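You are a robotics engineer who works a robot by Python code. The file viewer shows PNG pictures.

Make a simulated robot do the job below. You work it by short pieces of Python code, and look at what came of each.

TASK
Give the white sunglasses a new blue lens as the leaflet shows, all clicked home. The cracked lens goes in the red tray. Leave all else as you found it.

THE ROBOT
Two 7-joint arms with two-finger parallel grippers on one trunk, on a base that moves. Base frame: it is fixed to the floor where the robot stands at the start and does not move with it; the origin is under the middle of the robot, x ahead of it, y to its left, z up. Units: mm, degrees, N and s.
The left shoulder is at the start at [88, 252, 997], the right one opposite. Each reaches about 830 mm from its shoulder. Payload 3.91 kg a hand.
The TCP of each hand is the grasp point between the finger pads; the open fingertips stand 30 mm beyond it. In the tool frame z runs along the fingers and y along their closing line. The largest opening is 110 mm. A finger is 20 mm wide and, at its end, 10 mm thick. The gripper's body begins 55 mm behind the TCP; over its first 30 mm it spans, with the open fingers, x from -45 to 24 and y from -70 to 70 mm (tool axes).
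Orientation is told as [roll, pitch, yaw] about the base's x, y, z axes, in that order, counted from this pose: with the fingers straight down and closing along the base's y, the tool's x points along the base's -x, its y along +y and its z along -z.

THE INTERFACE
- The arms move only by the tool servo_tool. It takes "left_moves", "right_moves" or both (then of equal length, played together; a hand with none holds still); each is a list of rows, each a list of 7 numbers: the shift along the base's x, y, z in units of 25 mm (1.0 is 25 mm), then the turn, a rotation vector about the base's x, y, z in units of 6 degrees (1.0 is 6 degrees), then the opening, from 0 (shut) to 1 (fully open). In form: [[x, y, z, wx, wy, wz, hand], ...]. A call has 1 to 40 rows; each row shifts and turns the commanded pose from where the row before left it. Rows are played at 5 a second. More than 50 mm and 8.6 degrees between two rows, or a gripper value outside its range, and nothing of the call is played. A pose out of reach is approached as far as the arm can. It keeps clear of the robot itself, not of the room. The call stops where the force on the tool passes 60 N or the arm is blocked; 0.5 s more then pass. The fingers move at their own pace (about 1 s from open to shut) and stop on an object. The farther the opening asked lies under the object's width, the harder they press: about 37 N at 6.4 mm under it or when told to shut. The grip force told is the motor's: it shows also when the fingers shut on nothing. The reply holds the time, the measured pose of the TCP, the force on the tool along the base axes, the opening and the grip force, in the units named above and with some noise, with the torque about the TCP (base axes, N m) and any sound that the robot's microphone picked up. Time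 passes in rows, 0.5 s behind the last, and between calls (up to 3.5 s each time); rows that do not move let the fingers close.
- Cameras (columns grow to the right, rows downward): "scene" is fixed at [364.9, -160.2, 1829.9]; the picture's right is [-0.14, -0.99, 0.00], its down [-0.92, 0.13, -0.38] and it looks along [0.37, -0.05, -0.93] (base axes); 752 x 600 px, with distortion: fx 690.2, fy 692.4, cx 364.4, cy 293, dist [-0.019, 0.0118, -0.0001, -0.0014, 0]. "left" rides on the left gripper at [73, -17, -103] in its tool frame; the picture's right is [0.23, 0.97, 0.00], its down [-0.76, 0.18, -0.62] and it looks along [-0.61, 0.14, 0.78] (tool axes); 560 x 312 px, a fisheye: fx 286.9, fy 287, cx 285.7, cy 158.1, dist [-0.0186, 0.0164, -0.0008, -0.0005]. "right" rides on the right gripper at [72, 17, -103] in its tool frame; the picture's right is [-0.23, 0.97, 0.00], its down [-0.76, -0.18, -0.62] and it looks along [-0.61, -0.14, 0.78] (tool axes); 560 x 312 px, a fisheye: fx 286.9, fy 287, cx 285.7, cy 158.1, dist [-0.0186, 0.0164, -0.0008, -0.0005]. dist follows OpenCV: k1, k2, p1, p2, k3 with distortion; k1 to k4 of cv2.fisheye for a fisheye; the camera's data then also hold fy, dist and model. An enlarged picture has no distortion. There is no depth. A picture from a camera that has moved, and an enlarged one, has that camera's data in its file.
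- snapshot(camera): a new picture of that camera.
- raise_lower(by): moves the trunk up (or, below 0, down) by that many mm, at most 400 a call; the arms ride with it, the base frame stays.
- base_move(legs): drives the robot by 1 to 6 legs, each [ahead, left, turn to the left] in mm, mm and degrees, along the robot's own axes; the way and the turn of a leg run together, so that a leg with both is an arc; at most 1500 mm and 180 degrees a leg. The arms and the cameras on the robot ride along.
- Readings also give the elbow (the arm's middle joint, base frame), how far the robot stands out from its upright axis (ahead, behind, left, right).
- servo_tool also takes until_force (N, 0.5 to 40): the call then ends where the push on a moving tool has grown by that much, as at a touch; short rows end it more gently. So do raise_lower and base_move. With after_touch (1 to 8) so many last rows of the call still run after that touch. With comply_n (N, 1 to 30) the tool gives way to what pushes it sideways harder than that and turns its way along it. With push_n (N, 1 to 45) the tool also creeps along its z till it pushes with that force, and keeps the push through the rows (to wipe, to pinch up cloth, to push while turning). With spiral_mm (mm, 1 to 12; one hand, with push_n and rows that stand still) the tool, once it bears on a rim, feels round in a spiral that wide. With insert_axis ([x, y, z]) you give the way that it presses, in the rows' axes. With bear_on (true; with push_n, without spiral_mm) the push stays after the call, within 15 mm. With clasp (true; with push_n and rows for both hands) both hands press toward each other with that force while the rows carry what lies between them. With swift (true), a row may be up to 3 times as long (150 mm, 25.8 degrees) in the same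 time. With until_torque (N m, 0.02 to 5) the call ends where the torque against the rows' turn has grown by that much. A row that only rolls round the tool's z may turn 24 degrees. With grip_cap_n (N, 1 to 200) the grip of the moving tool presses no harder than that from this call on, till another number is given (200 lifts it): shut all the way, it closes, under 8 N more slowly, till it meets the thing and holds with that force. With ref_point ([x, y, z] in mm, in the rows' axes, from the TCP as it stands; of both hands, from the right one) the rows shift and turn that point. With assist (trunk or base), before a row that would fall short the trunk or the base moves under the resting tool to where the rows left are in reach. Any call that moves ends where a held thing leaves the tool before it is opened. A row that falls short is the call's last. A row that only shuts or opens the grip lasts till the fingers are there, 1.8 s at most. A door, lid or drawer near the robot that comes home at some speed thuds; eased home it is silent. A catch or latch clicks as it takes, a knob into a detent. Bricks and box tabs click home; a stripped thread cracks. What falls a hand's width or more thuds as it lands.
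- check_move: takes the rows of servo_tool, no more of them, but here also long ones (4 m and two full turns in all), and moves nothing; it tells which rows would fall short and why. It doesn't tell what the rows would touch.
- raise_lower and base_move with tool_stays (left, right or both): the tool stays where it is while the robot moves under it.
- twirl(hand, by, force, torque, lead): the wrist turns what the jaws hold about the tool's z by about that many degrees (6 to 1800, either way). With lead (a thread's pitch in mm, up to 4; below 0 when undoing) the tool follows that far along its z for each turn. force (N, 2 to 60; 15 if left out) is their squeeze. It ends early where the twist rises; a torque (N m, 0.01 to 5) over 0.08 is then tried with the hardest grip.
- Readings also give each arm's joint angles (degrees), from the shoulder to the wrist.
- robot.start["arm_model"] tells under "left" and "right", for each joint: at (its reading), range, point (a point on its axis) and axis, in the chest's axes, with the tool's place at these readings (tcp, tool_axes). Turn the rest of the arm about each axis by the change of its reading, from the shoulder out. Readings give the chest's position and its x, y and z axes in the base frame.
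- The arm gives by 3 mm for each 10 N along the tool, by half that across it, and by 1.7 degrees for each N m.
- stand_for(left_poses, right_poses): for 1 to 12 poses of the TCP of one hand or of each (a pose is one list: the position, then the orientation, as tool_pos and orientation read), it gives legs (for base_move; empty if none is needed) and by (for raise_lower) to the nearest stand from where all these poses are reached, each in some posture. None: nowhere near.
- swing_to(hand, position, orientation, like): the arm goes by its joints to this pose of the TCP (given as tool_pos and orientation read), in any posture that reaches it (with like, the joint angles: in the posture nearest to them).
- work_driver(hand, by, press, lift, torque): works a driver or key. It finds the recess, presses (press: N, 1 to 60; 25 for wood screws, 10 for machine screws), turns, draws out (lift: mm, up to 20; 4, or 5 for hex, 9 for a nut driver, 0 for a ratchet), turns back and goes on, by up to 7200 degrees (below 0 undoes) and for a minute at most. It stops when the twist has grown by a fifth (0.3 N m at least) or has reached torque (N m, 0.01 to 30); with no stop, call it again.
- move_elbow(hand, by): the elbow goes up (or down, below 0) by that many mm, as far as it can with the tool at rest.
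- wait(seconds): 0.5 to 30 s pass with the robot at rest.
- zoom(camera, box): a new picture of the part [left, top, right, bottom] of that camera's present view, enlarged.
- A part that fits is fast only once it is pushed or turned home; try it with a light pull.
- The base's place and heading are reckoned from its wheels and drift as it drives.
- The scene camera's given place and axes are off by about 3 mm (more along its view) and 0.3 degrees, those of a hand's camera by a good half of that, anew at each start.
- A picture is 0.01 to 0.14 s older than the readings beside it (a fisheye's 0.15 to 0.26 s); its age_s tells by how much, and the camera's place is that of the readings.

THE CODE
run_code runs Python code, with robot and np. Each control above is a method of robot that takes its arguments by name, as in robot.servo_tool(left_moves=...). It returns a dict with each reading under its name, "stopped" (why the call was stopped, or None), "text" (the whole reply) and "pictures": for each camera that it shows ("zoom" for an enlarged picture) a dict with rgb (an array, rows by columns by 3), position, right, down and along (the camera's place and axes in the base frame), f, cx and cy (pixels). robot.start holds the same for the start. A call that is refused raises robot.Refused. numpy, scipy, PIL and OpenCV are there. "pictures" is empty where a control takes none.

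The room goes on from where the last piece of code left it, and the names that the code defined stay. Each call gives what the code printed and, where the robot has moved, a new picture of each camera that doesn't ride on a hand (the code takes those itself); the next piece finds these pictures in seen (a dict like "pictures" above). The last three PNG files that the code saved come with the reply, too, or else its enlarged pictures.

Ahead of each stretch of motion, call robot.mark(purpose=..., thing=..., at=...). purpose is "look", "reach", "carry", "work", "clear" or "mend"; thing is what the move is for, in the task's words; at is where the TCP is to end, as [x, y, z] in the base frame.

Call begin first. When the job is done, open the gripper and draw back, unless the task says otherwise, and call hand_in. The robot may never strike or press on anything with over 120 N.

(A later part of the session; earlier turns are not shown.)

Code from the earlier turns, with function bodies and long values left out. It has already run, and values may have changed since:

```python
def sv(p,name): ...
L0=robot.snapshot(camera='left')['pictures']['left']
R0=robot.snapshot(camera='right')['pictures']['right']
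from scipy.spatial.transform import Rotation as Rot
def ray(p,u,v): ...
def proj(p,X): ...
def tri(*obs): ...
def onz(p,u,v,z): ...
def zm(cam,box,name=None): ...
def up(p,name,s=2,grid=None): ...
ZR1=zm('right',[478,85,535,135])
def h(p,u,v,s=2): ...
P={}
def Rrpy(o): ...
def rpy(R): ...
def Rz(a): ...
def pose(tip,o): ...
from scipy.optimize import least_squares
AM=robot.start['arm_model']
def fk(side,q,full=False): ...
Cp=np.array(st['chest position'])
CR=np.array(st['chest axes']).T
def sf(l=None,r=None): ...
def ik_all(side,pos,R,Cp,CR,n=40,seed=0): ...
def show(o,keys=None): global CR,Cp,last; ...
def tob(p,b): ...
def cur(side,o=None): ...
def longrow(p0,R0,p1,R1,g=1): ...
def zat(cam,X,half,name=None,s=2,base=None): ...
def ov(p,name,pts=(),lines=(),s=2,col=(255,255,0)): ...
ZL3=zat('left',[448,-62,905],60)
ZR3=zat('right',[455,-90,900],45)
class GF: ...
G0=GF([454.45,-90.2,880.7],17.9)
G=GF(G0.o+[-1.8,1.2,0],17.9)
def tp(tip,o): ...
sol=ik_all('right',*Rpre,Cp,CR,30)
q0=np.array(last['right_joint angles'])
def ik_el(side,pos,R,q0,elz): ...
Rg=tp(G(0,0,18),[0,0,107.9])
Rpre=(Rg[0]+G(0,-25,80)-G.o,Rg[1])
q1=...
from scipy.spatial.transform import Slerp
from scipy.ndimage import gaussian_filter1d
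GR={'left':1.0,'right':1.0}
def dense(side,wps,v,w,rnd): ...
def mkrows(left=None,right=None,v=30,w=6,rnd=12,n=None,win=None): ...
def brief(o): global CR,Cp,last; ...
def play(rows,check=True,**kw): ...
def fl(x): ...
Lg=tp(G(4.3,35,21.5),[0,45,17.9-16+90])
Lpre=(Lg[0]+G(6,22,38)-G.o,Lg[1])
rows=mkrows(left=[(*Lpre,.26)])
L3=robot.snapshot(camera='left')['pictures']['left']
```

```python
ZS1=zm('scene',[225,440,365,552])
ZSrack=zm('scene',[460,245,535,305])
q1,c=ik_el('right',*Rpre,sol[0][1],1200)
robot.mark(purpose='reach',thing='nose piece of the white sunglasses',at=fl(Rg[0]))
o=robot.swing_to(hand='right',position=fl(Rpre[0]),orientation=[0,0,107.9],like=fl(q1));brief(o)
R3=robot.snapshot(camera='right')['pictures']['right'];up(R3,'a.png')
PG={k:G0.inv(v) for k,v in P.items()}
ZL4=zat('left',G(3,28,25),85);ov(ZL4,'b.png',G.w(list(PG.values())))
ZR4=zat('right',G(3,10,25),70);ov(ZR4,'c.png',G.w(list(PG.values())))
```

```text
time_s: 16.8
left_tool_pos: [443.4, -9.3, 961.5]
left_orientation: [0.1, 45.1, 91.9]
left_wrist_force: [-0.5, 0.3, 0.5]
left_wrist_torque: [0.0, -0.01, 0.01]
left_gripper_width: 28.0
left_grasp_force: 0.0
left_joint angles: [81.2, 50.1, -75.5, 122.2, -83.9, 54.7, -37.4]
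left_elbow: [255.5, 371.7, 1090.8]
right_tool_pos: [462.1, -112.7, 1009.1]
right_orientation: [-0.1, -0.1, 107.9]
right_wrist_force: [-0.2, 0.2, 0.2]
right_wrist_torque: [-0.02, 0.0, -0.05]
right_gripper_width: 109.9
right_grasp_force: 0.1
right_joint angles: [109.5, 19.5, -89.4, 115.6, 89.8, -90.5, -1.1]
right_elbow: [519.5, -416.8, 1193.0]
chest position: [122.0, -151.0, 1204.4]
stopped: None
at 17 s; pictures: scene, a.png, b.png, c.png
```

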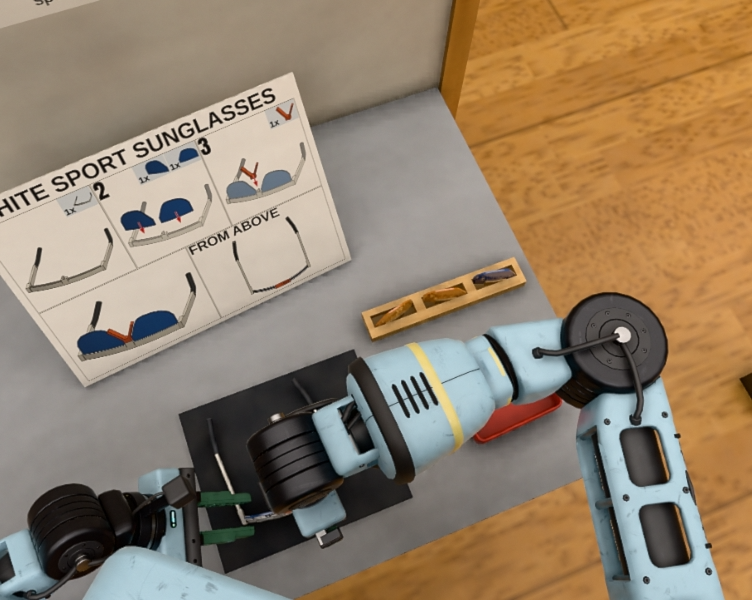

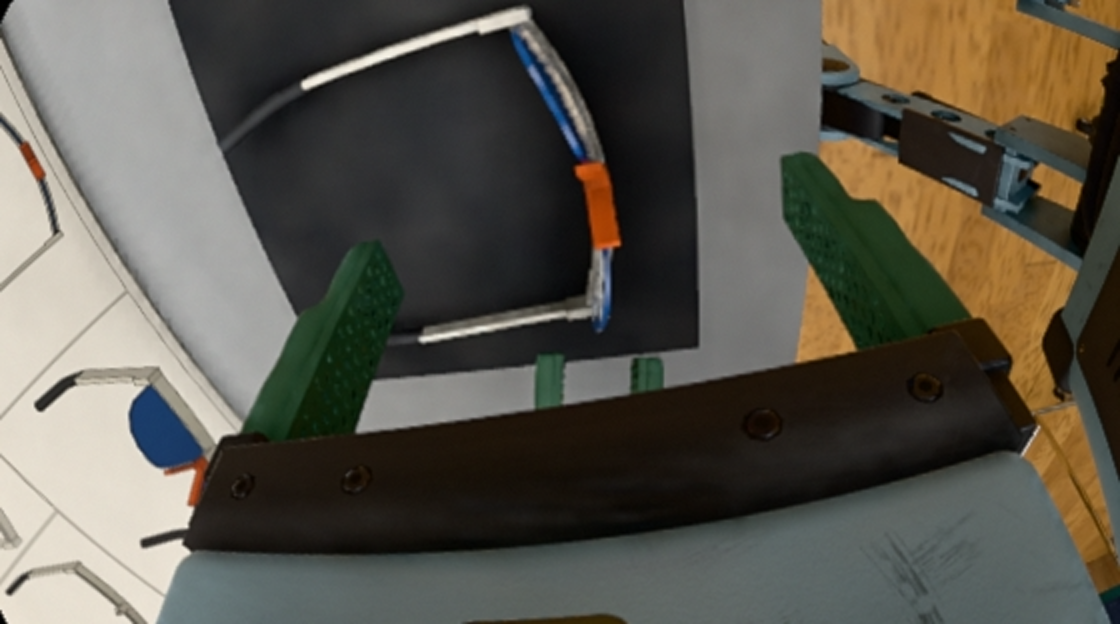

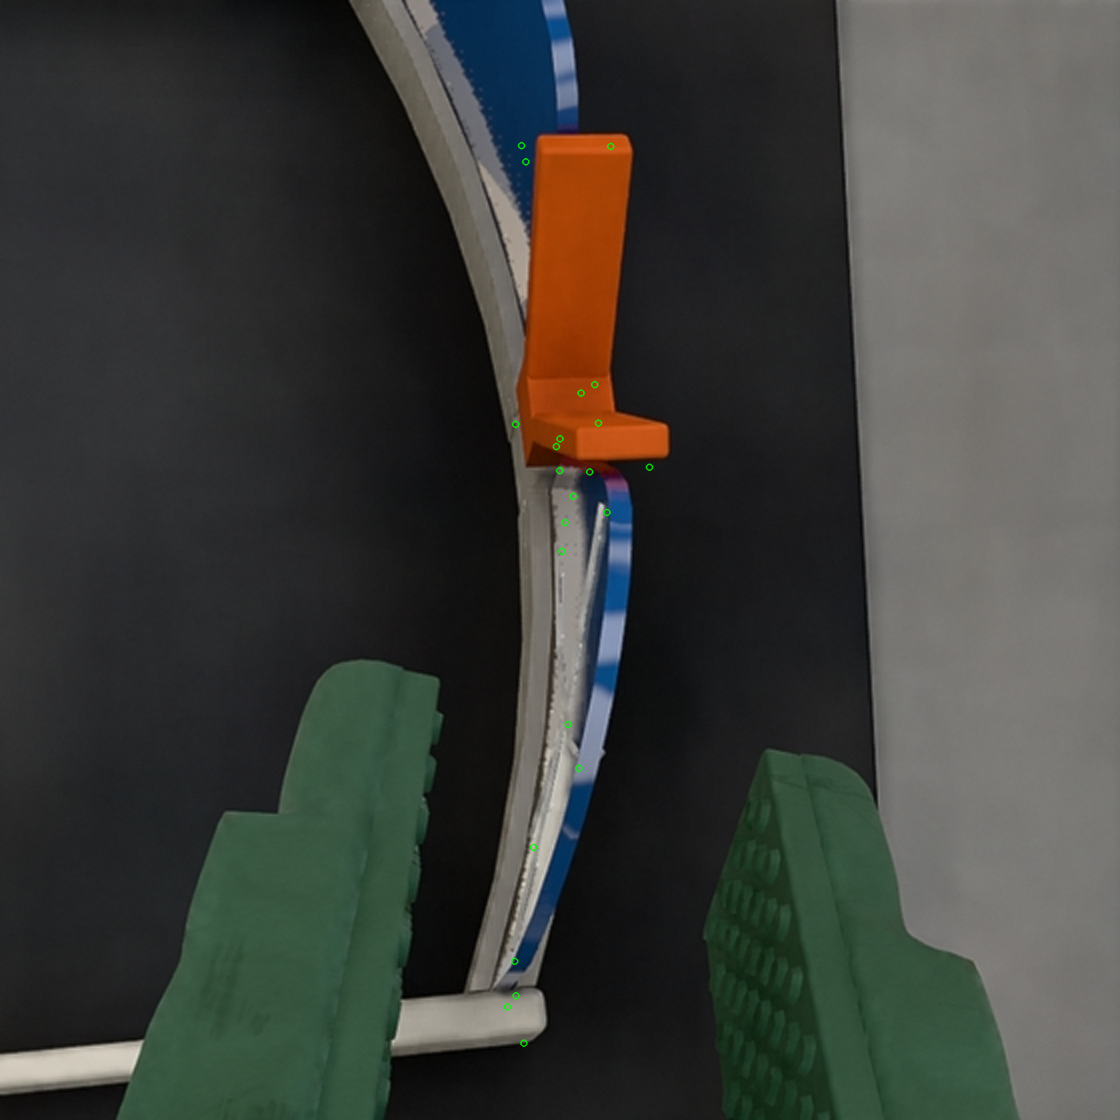

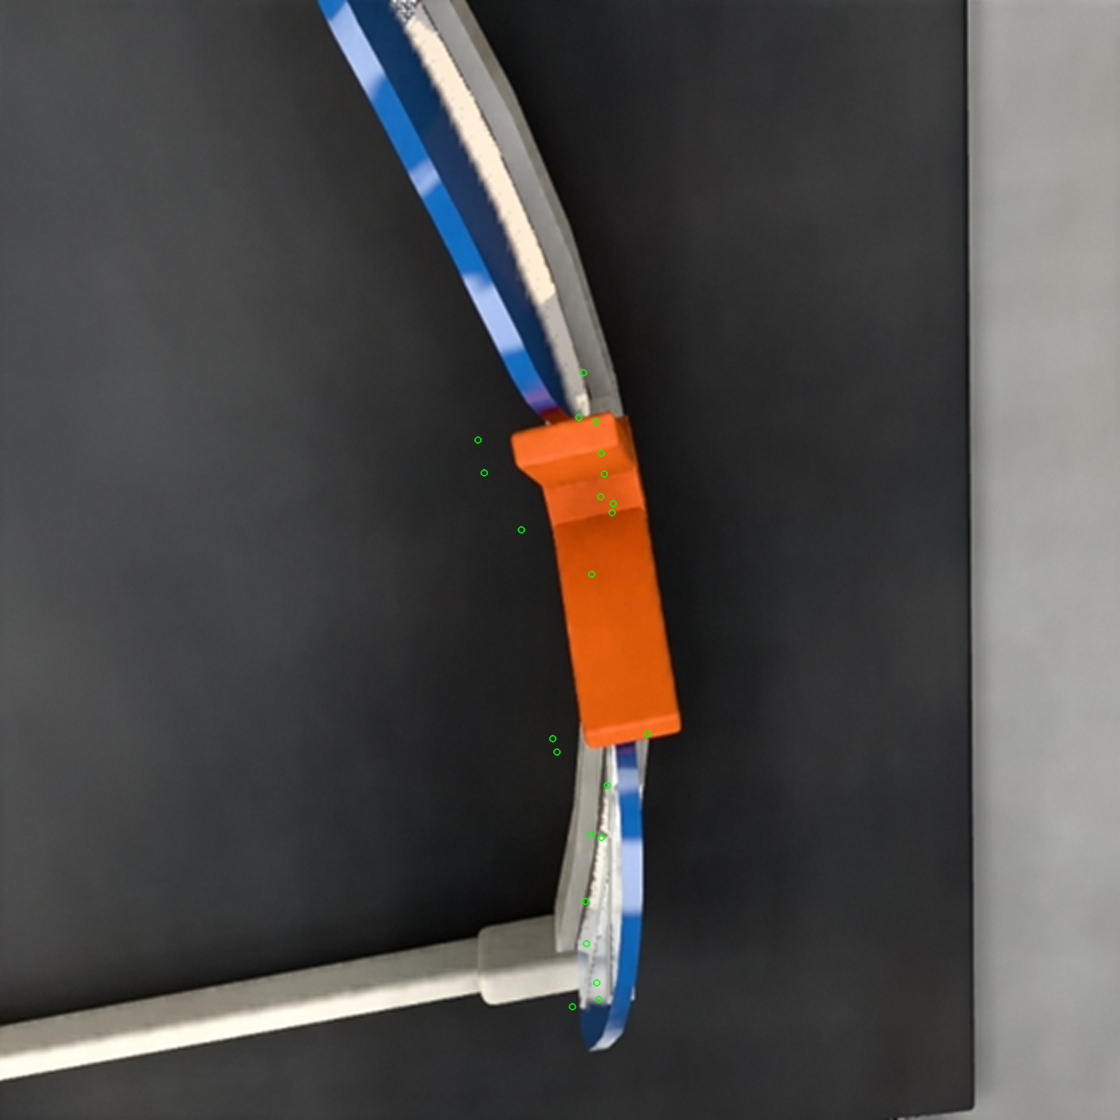

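```python
CAM={'left':(np.array([73,-17,-103.]),None),'right':(np.array([72,17,-103.]),None)}
def cam_in_tool(side,p):
    t,R=cur(side);Rc=np.stack([p['right'],p['down'],p['along']],1)
    return R.T@(p['position']-t),R.T@Rc
L4=robot.snapshot(camera='left')['pictures']['left']
print(cam_in_tool('left',L4));print(cam_in_tool('right',R3))
acc={'left':[],'right':[]}
for sd,p,o_ in (('left',L0,robot.start),('right',R0,robot.start),('left',L4,last),('right',R3,last)):
    t,R=cur(sd,o_);Rc=np.stack([p['right'],p['down'],p['along']],1);acc[sd].append((R.T@(p['position']-t),R.T@Rc));print(sd,acc[sd][-1][0],Rot.from_matrix(acc[sd][-1][1]).as_euler('xyz',degrees=True))
for sd in acc: CAM[sd]=(np.mean([a[0] for a in acc[sd]],0),Rot.from_matrix([a[1] for a in acc[sd]]).mean().as_matrix())
def intool(side,p,off=None):
    q=dict(p);c,R=CAM[side];q['position']=c+(OFF[side] if off is None else off);q['right'],q['down'],q['along']=R[:,0],R[:,1],R[:,2];return q
OFF={'left':np.zeros(3),'right':np.zeros(3)}
def finger_lines(w):
    return [np.array([[10,s*w/2,0],[10,s*w/2,30],[-10,s*w/2,30],[-10,s*w/2,0]]) for s in (1,-1)]+[np.array([[10,s*w/2,30],[10,s*(w/2+10),30],[-10,s*(w/2+10),30],[-10,s*w/2,30]]) for s in (1,-1)]
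t,R=cur('right')
FRa=zat('right',t+R@[0,55,20],42);ov(intool('right',FRa),'a.png',lines=finger_lines(109.9))
FRb=zat('right',t+R@[0,-55,20],42);ov(intool('right',FRb),'b.png',lines=finger_lines(109.9))
t,R=cur('left')
FLa=zat('left',t+R@[0,0,22],60);ov(intool('left',FLa),'c.png',lines=finger_lines(28))
```

```text
(array([  73.01,  -18.35, -103.42]), array([[ 0.23, -0.76, -0.61],
       [ 0.97,  0.18,  0.14],
       [-0.  , -0.62,  0.78]]))
(array([  73.16,   17.73, -104.06]), array([[-0.23, -0.76, -0.61],
       [ 0.97, -0.18, -0.14],
       [ 0.  , -0.62,  0.78]]))
left [  71.94  -16.83 -102.45] [-38.72   0.11  76.96]
right [  71.64   16.28 -102.82] [-38.46  -0.22 103.07]
left [  73.01  -18.35 -103.42] [-38.67   0.02  76.84]
right [  73.16   17.73 -104.06] [-38.45  -0.   103.02]
at 17 s; pictures: a.png, b.png, c.png
```

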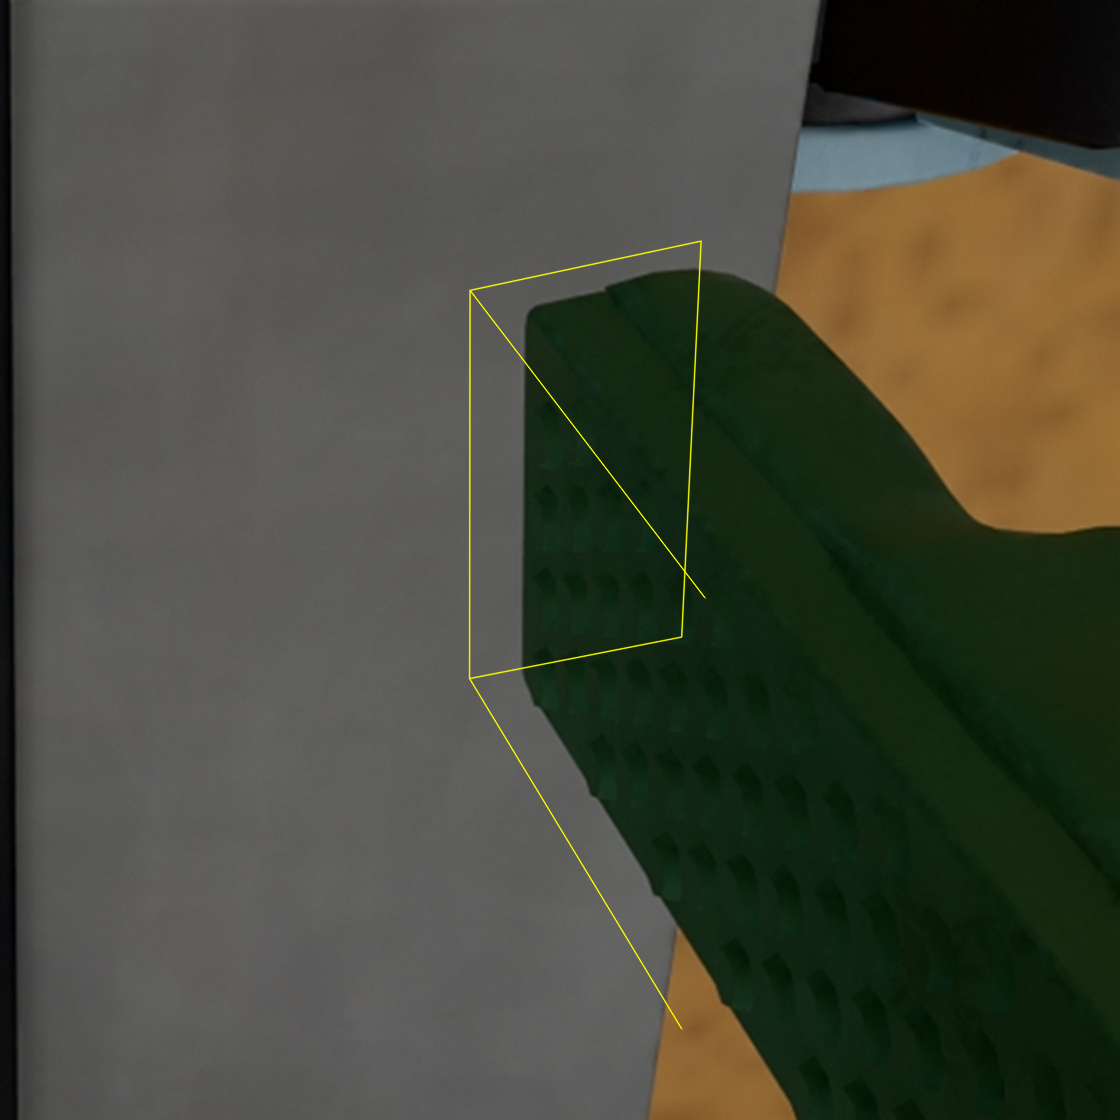

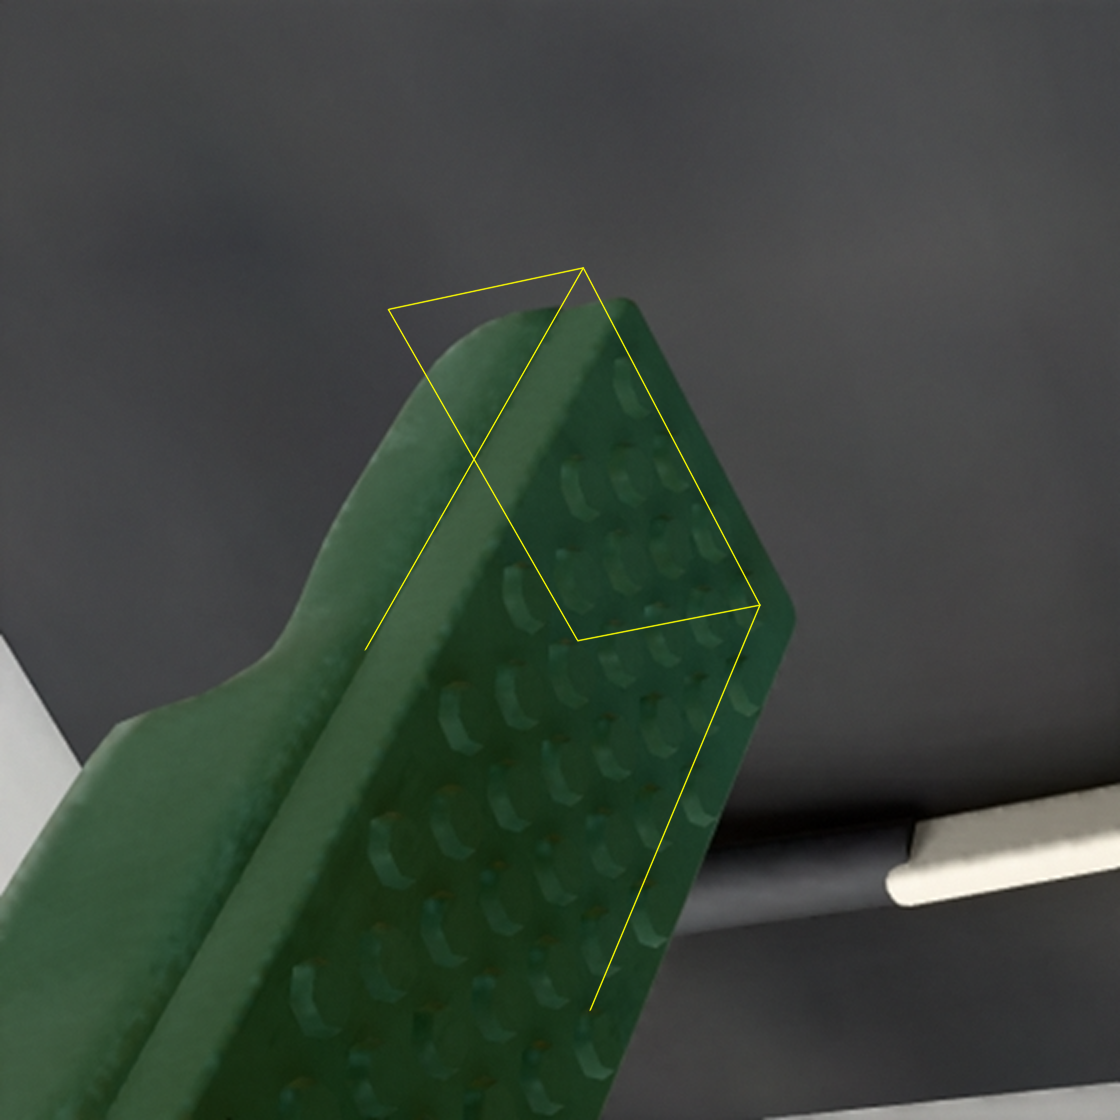

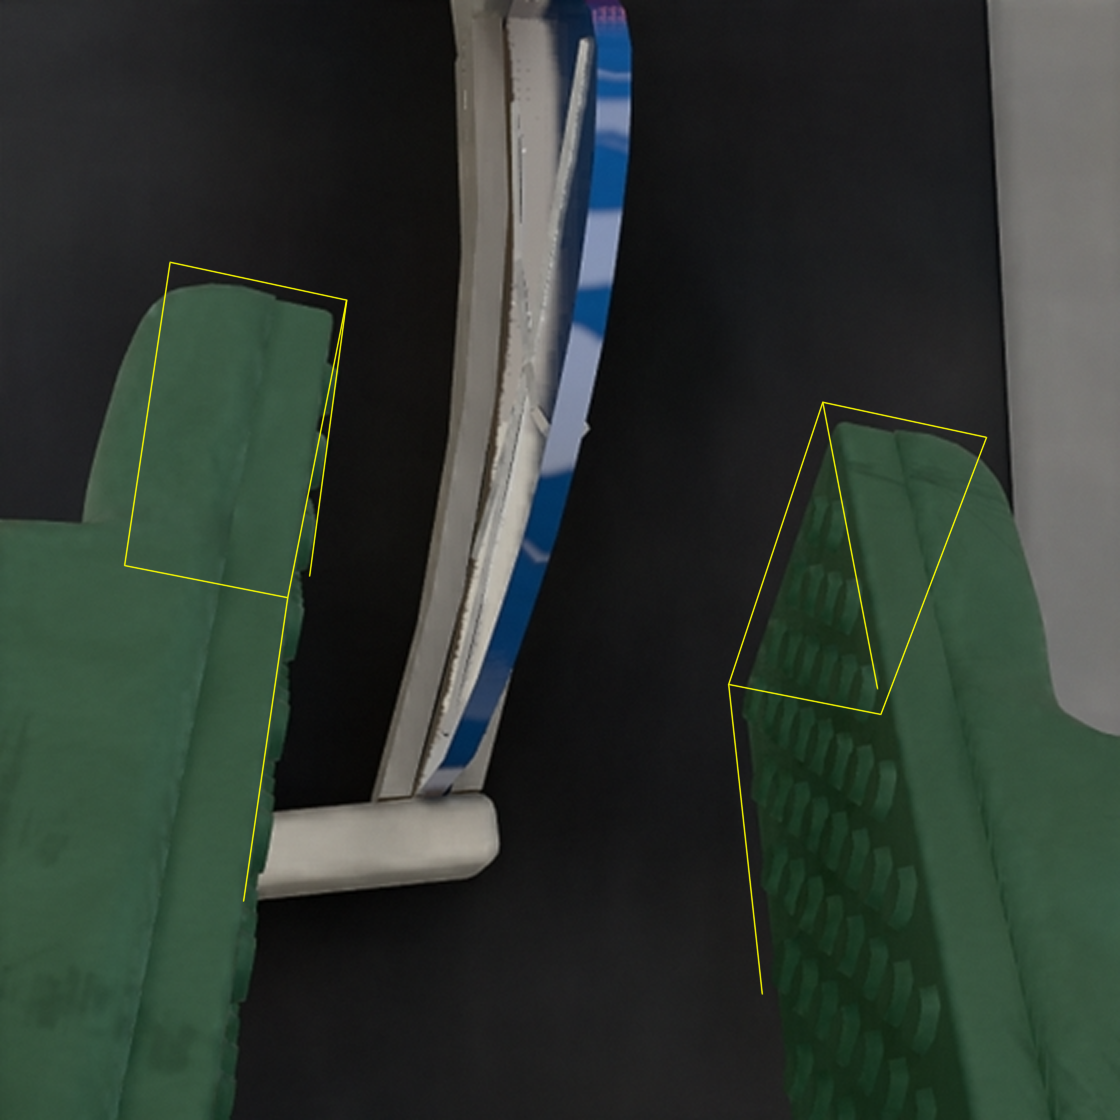

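```python
CAM['left']=(np.array([72.7,-17.3,-103.]),CAM['left'][1]);CAM['right']=(np.array([72.3,17,-103.3]),CAM['right'][1])
fobs=[('right',FRa,(1,1,109.9),(525,309)),('right',FRa,(-1,1,109.9),(522,676)),('right',FRb,(1,-1,109.9),(632,295)),('right',FRb,(-1,-1,109.9),(797,613)),
('left',FLa,(1,-1,28),(334,312)),('left',FLa,(1,1,28),(838,421)),('left',FLa,(-1,1,28),(742,705)),('left',ZL3,(1,-1,110.2),(157,752)),('left',ZL3,(-1,-1,110.2),(158,1020))]
def px(p,X,s=2): return (proj(p,X)+.5)*s-.5
def fres(x):
    r=[]
    for sd,p,(a,b,w),uv in fobs:
        off=x[:3] if sd=='left' else x[3:6]
        r+=list((px(intool(sd,p,off),[a*x[6],b*(w/2+x[7]),x[8]])[0]-uv)/3)
    return np.r_[r,x[:6]/1.5,(x[6]-10)/.5,(x[7]-.6)/.3,(x[8]-30)/.3]
s=least_squares(fres,np.r_[np.zeros(6),10,.6,30]);print(s.x,np.round(s.fun,1))
OFF['left']=s.x[:3];OFF['right']=s.x[3:6]
NL=zat('left',G(0,0,28),42);up(NL,'a.png')
NR=zat('right',G(-3,0,30),30);up(NR,'b.png')
sv(ZS1,'c.png')
```

```text
[ 0.08 -0.55  1.06  1.73 -2.   -0.94  9.71  0.73 30.  ] [ 0.5  0.4 -0.2  2.3 -0.5 -2.3  0.1 -0.4  0.3  1.  -0.2  0.4  0.8 -3.  -0.5  0.8 -0.5  0.6  0.1 -0.4  0.7  1.2 -1.3 -0.6 -0.6  0.4 -0. ]
at 17 s; pictures: a.png, b.png, c.png
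```

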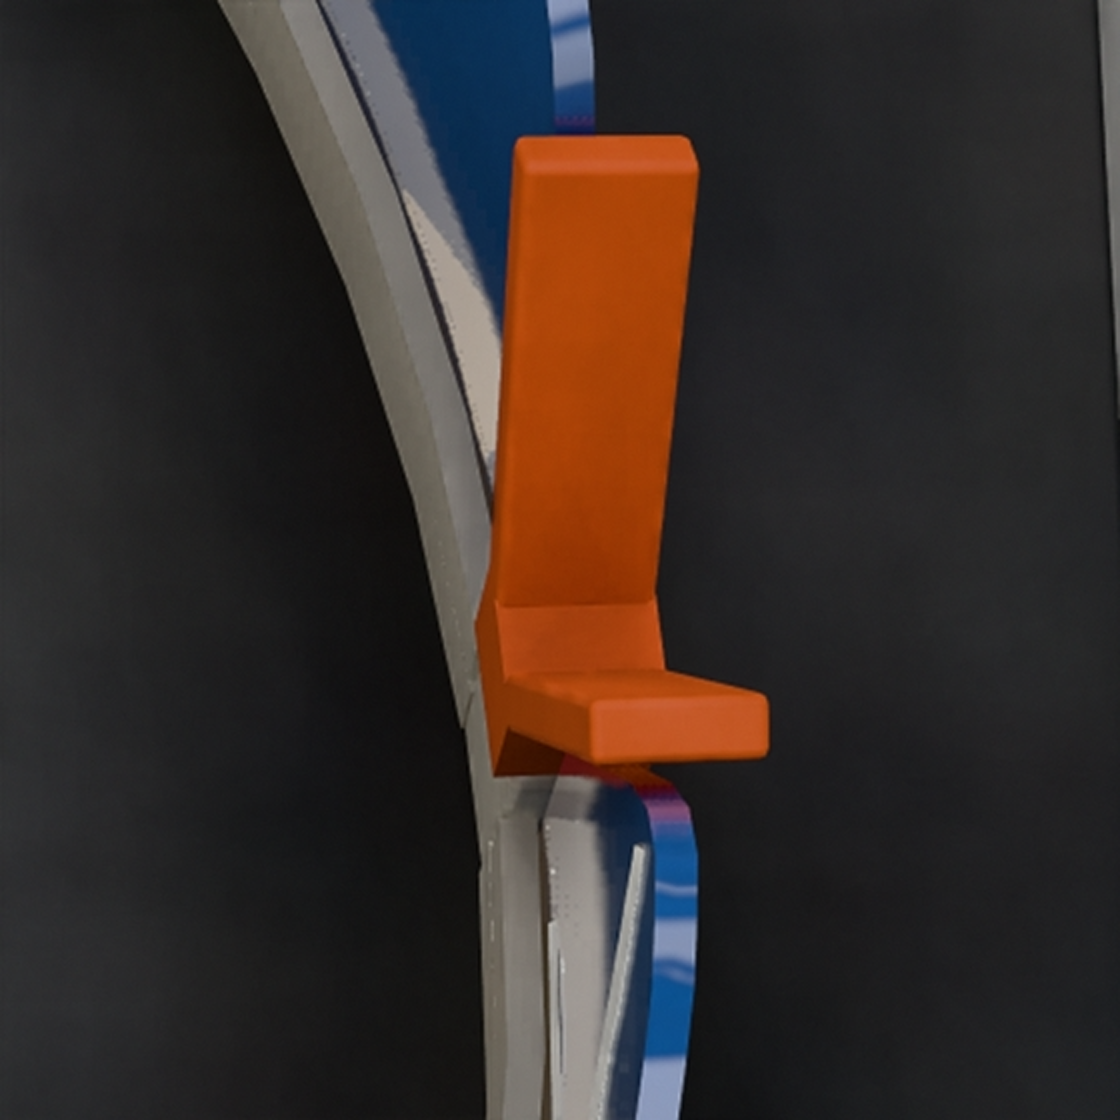

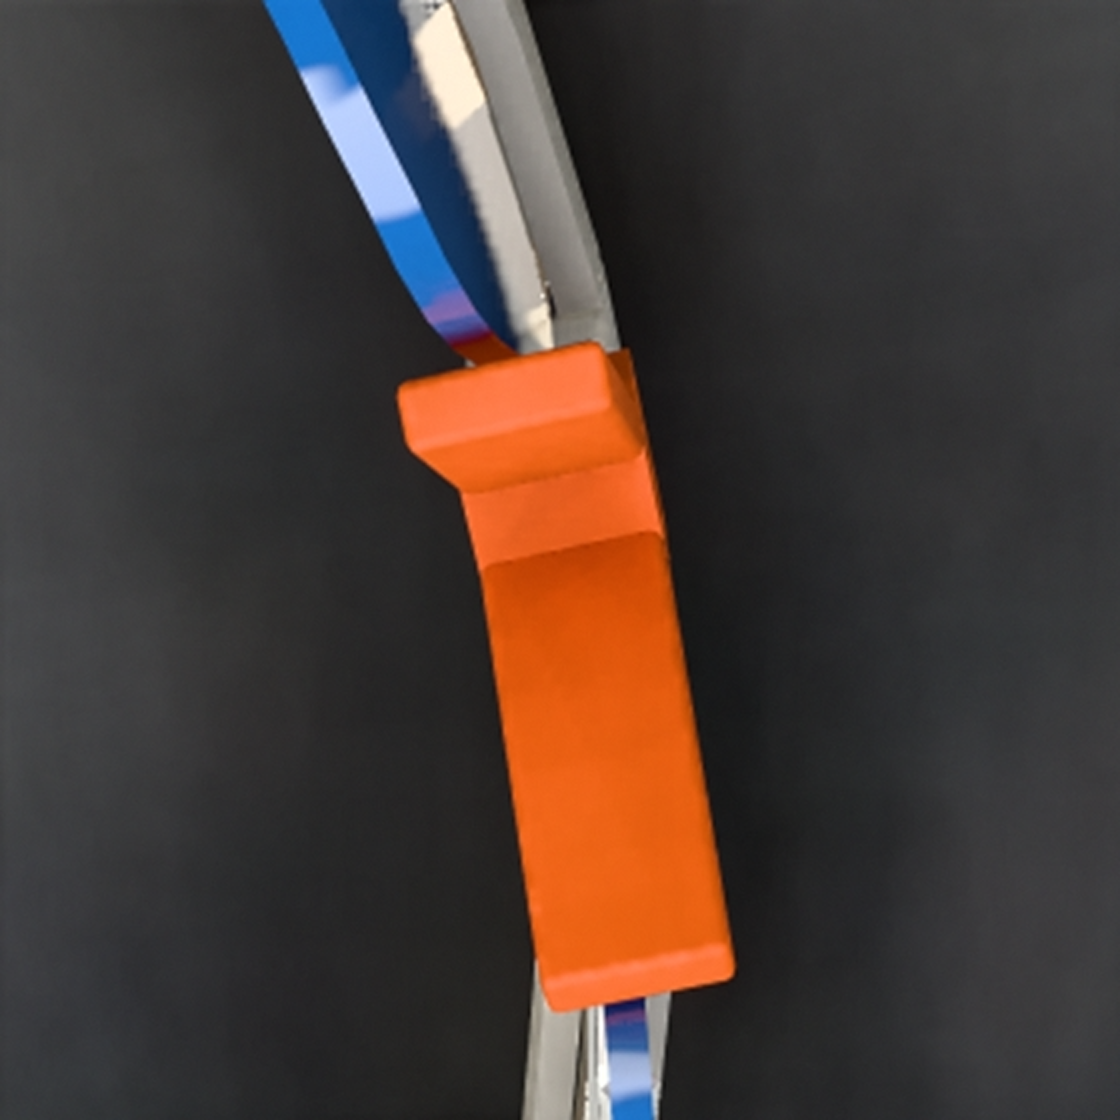

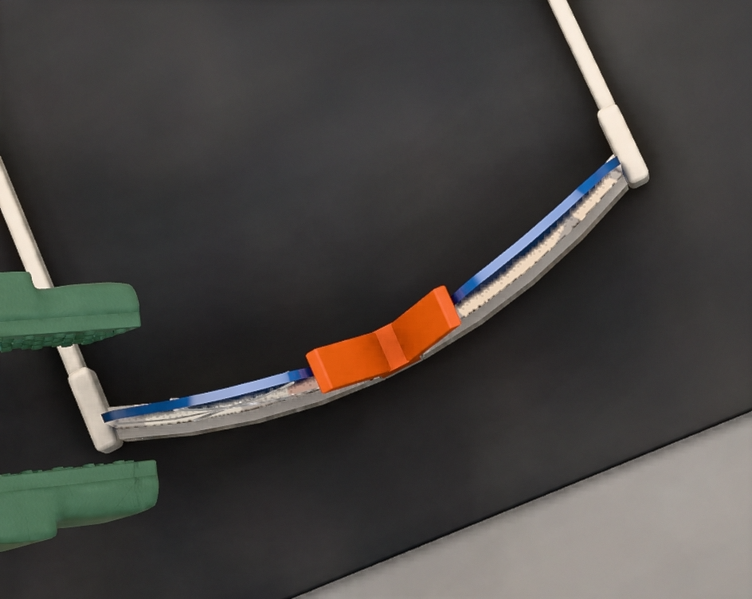

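```python
def cor(side,p,d=None):
    q=dict(p);Rc=np.stack([p['right'],p['down'],p['along']],1);Rt=Rc@CAM[side][1].T
    q['position']=p['position']+Rt@OFF[side]+(0 if d is None else d);return q
def tcp_from(side,p):
    Rc=np.stack([p['right'],p['down'],p['along']],1);Rt=Rot.from_matrix(Rc@CAM[side][1].T).as_matrix()
    return p['position']-Rt@CAM[side][0],Rt
NM=np.array([5,2.35,22.0,18.05,43.0,15.25,44.6,5,14.6])
def npt(k,m=None):
    m=NM if m is None else m
    kind,fb,lr=k[0],k[1],k[2];u=m[0]*(1 if fb=='B' else -1);sg=1 if lr=='L' else -1
    v,z={'c':m[1:3],'o':m[3:5],'i':m[5:7],'b':m[7:9]}[kind];return np.array([u,sg*v,z])
views=[('left',NL,dict(oBR=(515,135),oFR=(690,135),iBR=(520,174),iFR=(700,172),cBR=(499,605),cFR=(656,601),cBL=(507,677),cFL=(665,671),iBL=(593,698),iFL=(769,692),oBL=(592,765),oFL=(769,757),bBL=(494,777))),
('right',NR,dict(oBR=(396,386),oFR=(600,339),iBR=(409,452),iFR=(611,408),cBR=(463,491),cFR=(644,454),cBL=(481,570),cFL=(660,530),iBL=(543,980),iFL=(728,941),oBL=(550,1014),oFL=(735,977),bFR=(630,349))),
('left',ZL3,dict(bFL=(419,540),bFR=(333,548),cFL=(384,562),cFR=(343,566),cBL=(402,650),oFL=(488,614),oBL=(507,707),iBL=(479,714),oFR=(148,644),oBR=(176,736),iBR=(198,738))),
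('right',ZR3,dict(oFL=(893,556),iBL=(838,647),iFR=(582,658),iBR=(549,738),oFR=(546,663),oBR=(511,742),cFL=(559,585),bFL=(527,570),bFR=(442,598)))]
def res(x):
    g=GF(x[:3],x[3]);m=x[4:13];r=[]
    for i,(sd,p,ob) in enumerate(views):
        q=cor(sd,p,x[13+3*i:16+3*i])
        for k,uv in ob.items(): r+=list((px(q,g.w(npt(k,m)))[0]-uv)/2)
    return np.r_[r,(m-NM)/.3,x[13:]/.5]
s=least_squares(res,np.r_[G.o,G.hd,NM,np.zeros(12)]);print(s.x[:4],s.x[4:13],s.x[13:].reshape(4,3),np.sqrt(np.mean(s.fun**2)))
G=GF(s.x[:3],s.x[3]);NM=s.x[4:13];DV=s.x[13:].reshape(4,3)
print(tcp_from('left',NL)[0],cur('left')[0],tcp_from('right',NR)[0],cur('right')[0])
cl3=cor('left',ZL3,DV[2]);cl4=cor('left',ZL4,DV[0]);cr4=cor('right',ZR4,DV[1]);cr3=cor('right',ZR3,DV[3])
zt=G.o[2]
for uv in [(447,513),(595,513),(715,527),(850,552),(983,593)]: print('bar front bottom',G.inv(onz(*h(cl3,*uv),zt)))
for uv in [(519,513),(521,640),(516,760),(497,880),(470,991),(484,318),(450,210),(402,95)]: print('bar back bottom',G.inv(onz(*h(cl4,*uv),zt)))
```

```text
[451.32 -89.89 882.15  18.26] [ 4.95  2.29 22.08 18.03 43.07 15.09 44.37  5.02 14.68] [[-0.27  0.36  0.29]
 [-0.4   1.08  0.2 ]
 [-0.44 -0.84  0.21]
 [ 1.11 -0.6  -0.7 ]] 0.8069176127534049
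[444.46  -9.24 962.03] [443.4  -9.3 961.5] [ 461.44 -113.78 1009.85] [ 462.1 -112.7 1009.1]
bar front bottom [-3.69  5.06  0.  ]
bar front bottom [-2.18 22.64  0.  ]
bar front bottom [ 0.63 36.63  0.  ]
bar front bottom [ 4.89 52.38  0.  ]
bar front bottom [11.09 67.94  0.  ]
bar back bottom [3.87 4.28 0.  ]
bar back bottom [ 5.67 21.38  0.  ]
bar back bottom [ 8.24 37.23  0.  ]
bar back bottom [12.58 52.67  0.  ]
bar back bottom [17.71 66.58  0.  ]
bar back bottom [  5.32 -22.62   0.  ]
bar back bottom [  8.1  -37.75   0.  ]
bar back bottom [ 12.65 -53.97   0.  ]
at 17 s; pictures: none, as the robot has not moved
```

```python
RC=165.
def uc(v): return RC-np.sqrt(RC**2-np.asarray(v,float)**2)
def oncyl(g,p,u,v,dr=1.0):
    o,d=ray(p,u,v);o=g.inv(o);d=d@Rz(g.hd);c=np.array([RC,0]);oo=o[:2]-c
    a=d[:2]@d[:2];b=2*oo@d[:2];cc=oo@oo-(RC+dr)**2;ts=np.roots([a,b,cc]);X=[o+t.real*d for t in ts]
    return min(X,key=lambda x:abs(x[2]-25))
gz=GF(G0.o,G0.hd)
for uv in [(530,629),(590,632),(640,629),(720,615),(800,594),(880,565),(948,536),(970,497),(940,454),(865,421),(808,396)]: print(oncyl(gz,*h(ZR1,*uv)))
def rel(side,pic,pos,R):
    # target given in the frame of the picture's readings -> target in the frame of the last reply's readings
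    t,Rt=tcp_from(side,pic);p0,R0=cur(side);return p0+(np.array(pos)-t),R@Rt.T@R0
Lg=tp(G(3.4,33,21.5)-DV[0],[0,45,G.hd-15.5+90])
Rg=tp(G(0,0,18.2)-DV[1],[0,0,G.hd+90])
lt=rel('left',NL,*Lg);rt=rel('right',NR,*Rg)
rows=mkrows(left=[(*lt,.16)],right=[(rt[0]+[0,0,40],rt[1],.3),(rt[0]+[0,0,14],rt[1],.22)],v=12,rnd=8,win={'left':(0,.8)})
print(len(rows['left_moves']))
robot.mark(purpose='reach',thing='cracked lens',at=fl(lt[0]))
o=play(rows)
def snap(c): return robot.snapshot(camera=c)['pictures'][c]
def nose_lines(g):
    ls=[]
    for fb in 'FB':
        ls.append(g.w([npt(k[0]+fb+k[1]) for k in ('bL','oL','iL','cL','cR','iR','oR','bR','bL')]))
    return ls+[g.w([npt(k[0]+'F'+k[1]),npt(k[0]+'B'+k[1])]) for k in ('oL','iL','cL','cR','iR','oR')]
def bar_lines(g,zs=(10,),drs=(3.75,-3.75)):
    a=np.linspace(-.425,.425,35);return [g.w(np.stack([RC-(RC+dr)*np.cos(a),(RC+dr)*np.sin(a),0*a+z],1)) for dr in drs for z in zs]
ZL5=zat('left',G(3,25,25),90);ov(cor('left',ZL5),'a.png',lines=nose_lines(G)+bar_lines(G))
ZR5=zat('right',G(0,8,25),75);ov(cor('right',ZR5),'b.png',lines=nose_lines(G)+bar_lines(G))
```

```text
[ 0.18 19.73 41.39]
[ 0.61 23.1  44.73]
[ 1.12 26.47 46.55]
[ 2.29 32.9  47.79]
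[ 3.96 40.28 47.56]
[ 6.39 48.98 45.51]
[ 9.26 57.45 42.41]
[12.2  64.86 35.38]
[14.34 69.7  25.44]
[14.25 69.5  16.16]
[14.17 69.33  8.82]
9
time_s: 18.8
left_tool_pos: [443.1, -37.4, 925.0]
left_orientation: [0.2, 45.1, 92.8]
left_wrist_force: [0.4, -0.1, 0.6]
left_wrist_torque: [0.0, -0.01, 0.03]
left_gripper_width: 18.0
left_grasp_force: 0.0
left_joint angles: [77.7, 45.6, -78.5, 120.3, -91.7, 51.1, -34.0]
left_elbow: [267.3, 354.2, 1068.3]
right_tool_pos: [449.9, -91.1, 942.4]
right_orientation: [0.1, 0.2, 108.6]
right_wrist_force: [0.1, -0.5, 0.1]
right_wrist_torque: [-0.03, 0.0, -0.02]
right_gripper_width: 24.6
right_grasp_force: 0.1
right_joint angles: [104.0, 14.8, -95.7, 111.8, 82.1, -85.6, 0.0]
right_elbow: [521.1, -386.4, 1160.9]
left joints allow a turn about the tool's z of: [130.0, -200.0]
right joints allow a turn about the tool's z of: [180.0, -170.0]
chest position: [122.0, -151.0, 1204.4]
stopped: None
at 19 s; pictures: scene, a.png, b.png
```

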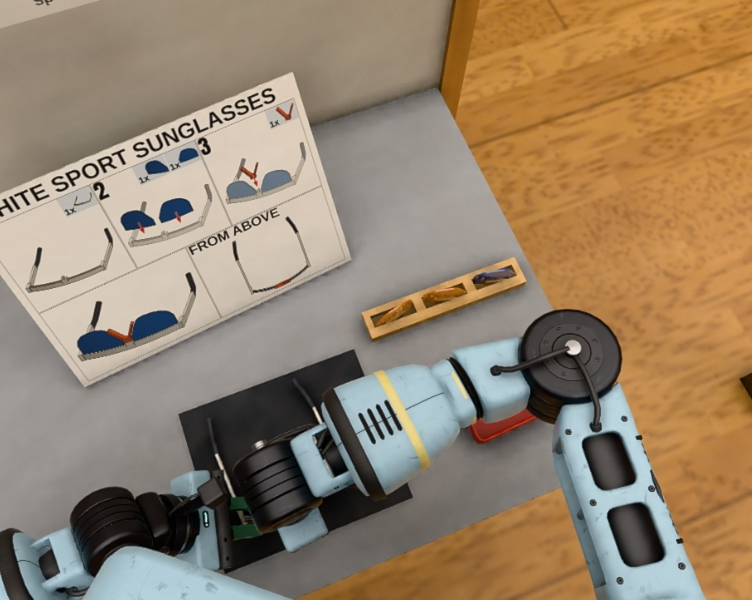

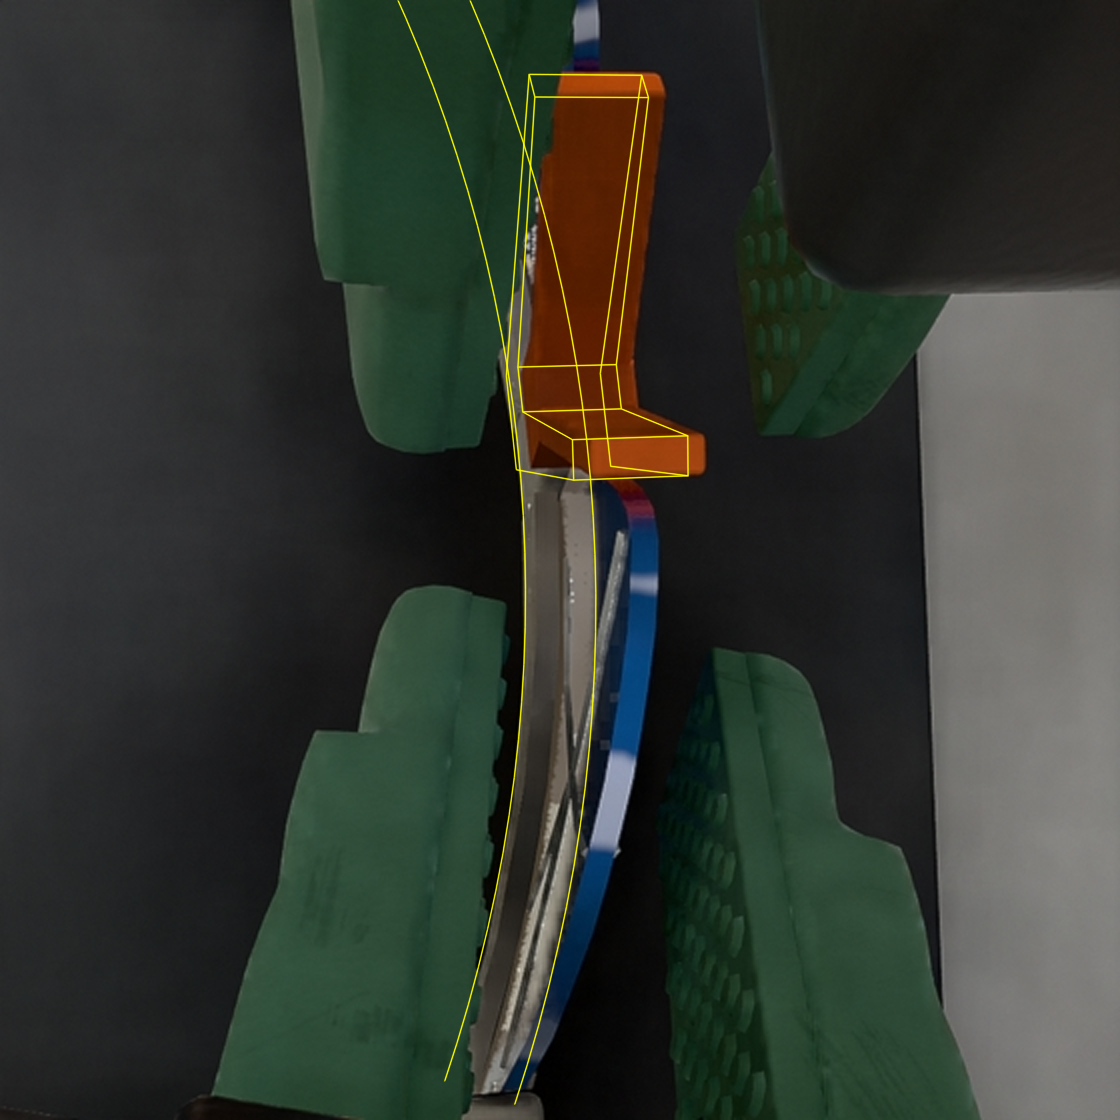

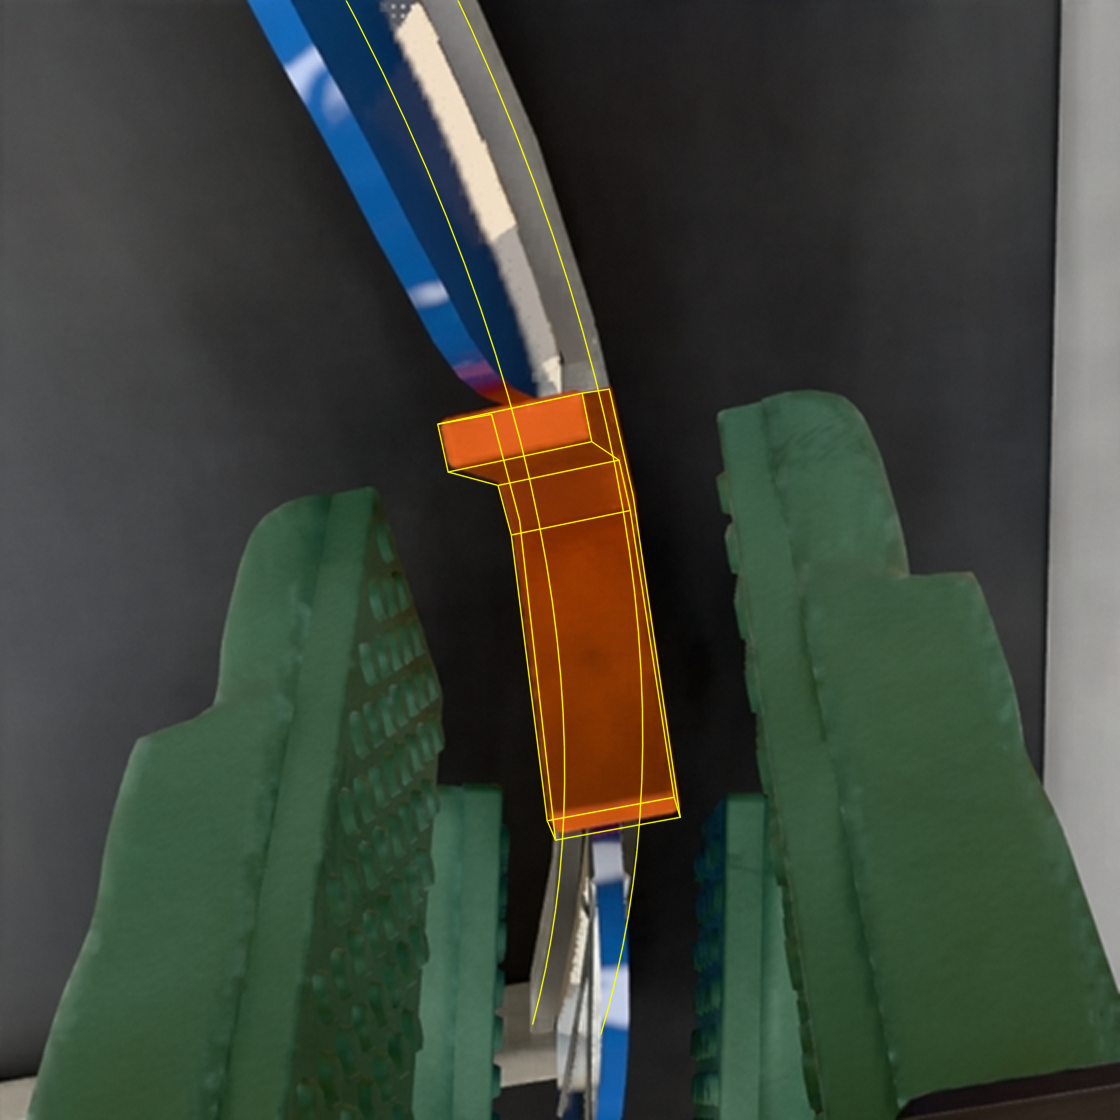

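```python
def fitd(side,p,ob,g,sig=.6):
    def r(d): 
        q=cor(side,p,d);return np.r_[np.concatenate([(px(q,g.w(npt(k) if isinstance(k,str) else k))[0]-uv)/2 for k,uv in ob.items()]),d/sig]
    s=least_squares(r,np.zeros(3));return s.x
dl=fitd('left',ZL5,dict(oFR=(660,72),iFR=(666,95),iFL=(706,433),oFL=(706,473),bBL=(531,469)),G);print(dl)
t,R=tcp_from('left',ZL5);print(t,t+dl,Lg[0],cur('left')[0]);t=t+dl
for v,z in [(26,28),(33,21),(40,15),(44,35),(50,45),(62,36)]: print(v,z,R.T@(G(uc(v),v,z)-t))
dr=fitd('right',ZR5,dict(oBR=(439,420),oFR=(585,390),iBR=(451,468),iFR=(594,438),oFL=(682,814),oBL=(557,838),bFR=(612,386)),G);print(dr)
t,R=tcp_from('right',ZR5);print(t,t+dr,cur('right')[0]);t=t+dr;print(R.T@(G(0,0,14.7)-t),rpy(R))
```

```text
[ 1.44  0.39 -0.44]
[441.72 -36.94 924.82] [443.16 -36.55 924.38] [443.45 -36.66 924.57] [443.1 -37.4 925. ]
26 28 [ 9.71 -0.59 29.93]
33 21 [-0.25  0.04 29.85]
40 15 [-9.56  0.37 29.  ]
44 35 [ 1.7   0.43 11.96]
50 45 [4.37 0.32 0.47]
62 36 [-10.98  -0.67  -2.2 ]
[0.17 0.24 0.01]
[450.81 -89.21 943.08] [450.98 -88.97 943.08] [449.9 -91.1 942.4]
[ 1.01 -0.24 46.24] [  0.26  -0.04 108.42]
at 19 s; pictures: none, as the robot has not moved
```

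```python
robot.mark(purpose='work',thing='cracked lens (hold the white sunglasses down by it)',at=fl(Lg[0]))
o=play({'left_moves':[[0,0,0,0,0,0,0]]},check=False)
try:
    o=play({'left_moves':[[0,0,0,0,0,0,0]]*4},check=False,push_n=22,insert_axis=[0,0,-1],bear_on=True)
except robot.Refused as e: print('refused',e)
ZL6=zat('left',G(3,25,25),90);ov(cor('left',ZL6),'a.png',lines=nose_lines(G)+bar_lines(G))
ZR6=zat('right',G(0,8,25),75);ov(cor('right',ZR6),'b.png',lines=nose_lines(G)+bar_lines(G))
print(tcp_from('left',ZL6)[0],tcp_from('right',ZR6)[0])
```

```text
time_s: 19.4
left_tool_pos: [443.1, -37.4, 925.2]
left_orientation: [0.1, 45.1, 92.7]
left_wrist_force: [0.4, 0.9, 0.6]
left_mean force: [0.32, -0.17, 0.1]
left_wrist_torque: [-0.03, 0.02, 0.0]
left_gripper_width: 2.4
left_grasp_force: 37.1
left_joint angles: [77.7, 45.6, -78.5, 120.3, -91.8, 51.1, -34.0]
left_elbow: [267.3, 354.2, 1068.3]
right_tool_pos: [449.8, -91.2, 942.6]
right_orientation: [0.1, 0.2, 108.6]
right_wrist_force: [0.2, -1.0, 0.0]
right_mean force: [-0.01, -0.06, 0.18]
right_wrist_torque: [-0.02, -0.02, -0.01]
right_gripper_width: 24.6
right_grasp_force: 0.0
right_joint angles: [104.0, 14.8, -95.7, 111.9, 82.1, -85.6, 0.0]
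right_elbow: [521.1, -386.4, 1160.9]
left joints allow a turn about the tool's z of: [130.0, -200.0]
chest position: [122.0, -151.0, 1204.4]
stopped: None
time_s: 20.4
left_tool_pos: [443.0, -37.2, 924.9]
left_orientation: [-0.5, 45.4, 92.3]
left_wrist_force: [-2.2, 2.9, 23.5]
left_mean force: [-1.94, 1.8, 17.22]
left_still pressing with: 22
left_wrist_torque: [0.1, 0.0, -0.03]
left_gripper_width: 2.1
left_grasp_force: 37.1
left_joint angles: [77.4, 45.7, -78.4, 120.2, -91.7, 50.7, -34.7]
left_elbow: [265.1, 355.0, 1068.0]
right_tool_pos: [449.8, -90.4, 942.9]
right_orientation: [0.1, 0.2, 108.6]
right_wrist_force: [1.1, 0.9, 0.2]
right_mean force: [0.12, 0.01, 0.11]
right_wrist_torque: [-0.02, 0.02, 0.02]
right_gripper_width: 24.6
right_grasp_force: 0.0
right_joint angles: [103.8, 14.8, -95.7, 111.8, 82.1, -85.5, -0.1]
right_elbow: [521.1, -386.4, 1160.9]
left joints allow a turn about the tool's z of: [130.0, -200.0]
chest position: [120.2, -152.4, 1205.4]
stopped: None
[442.07 -36.75 924.09] [448.62 -91.   940.95]
at 20 s; pictures: scene, a.png, b.png
```

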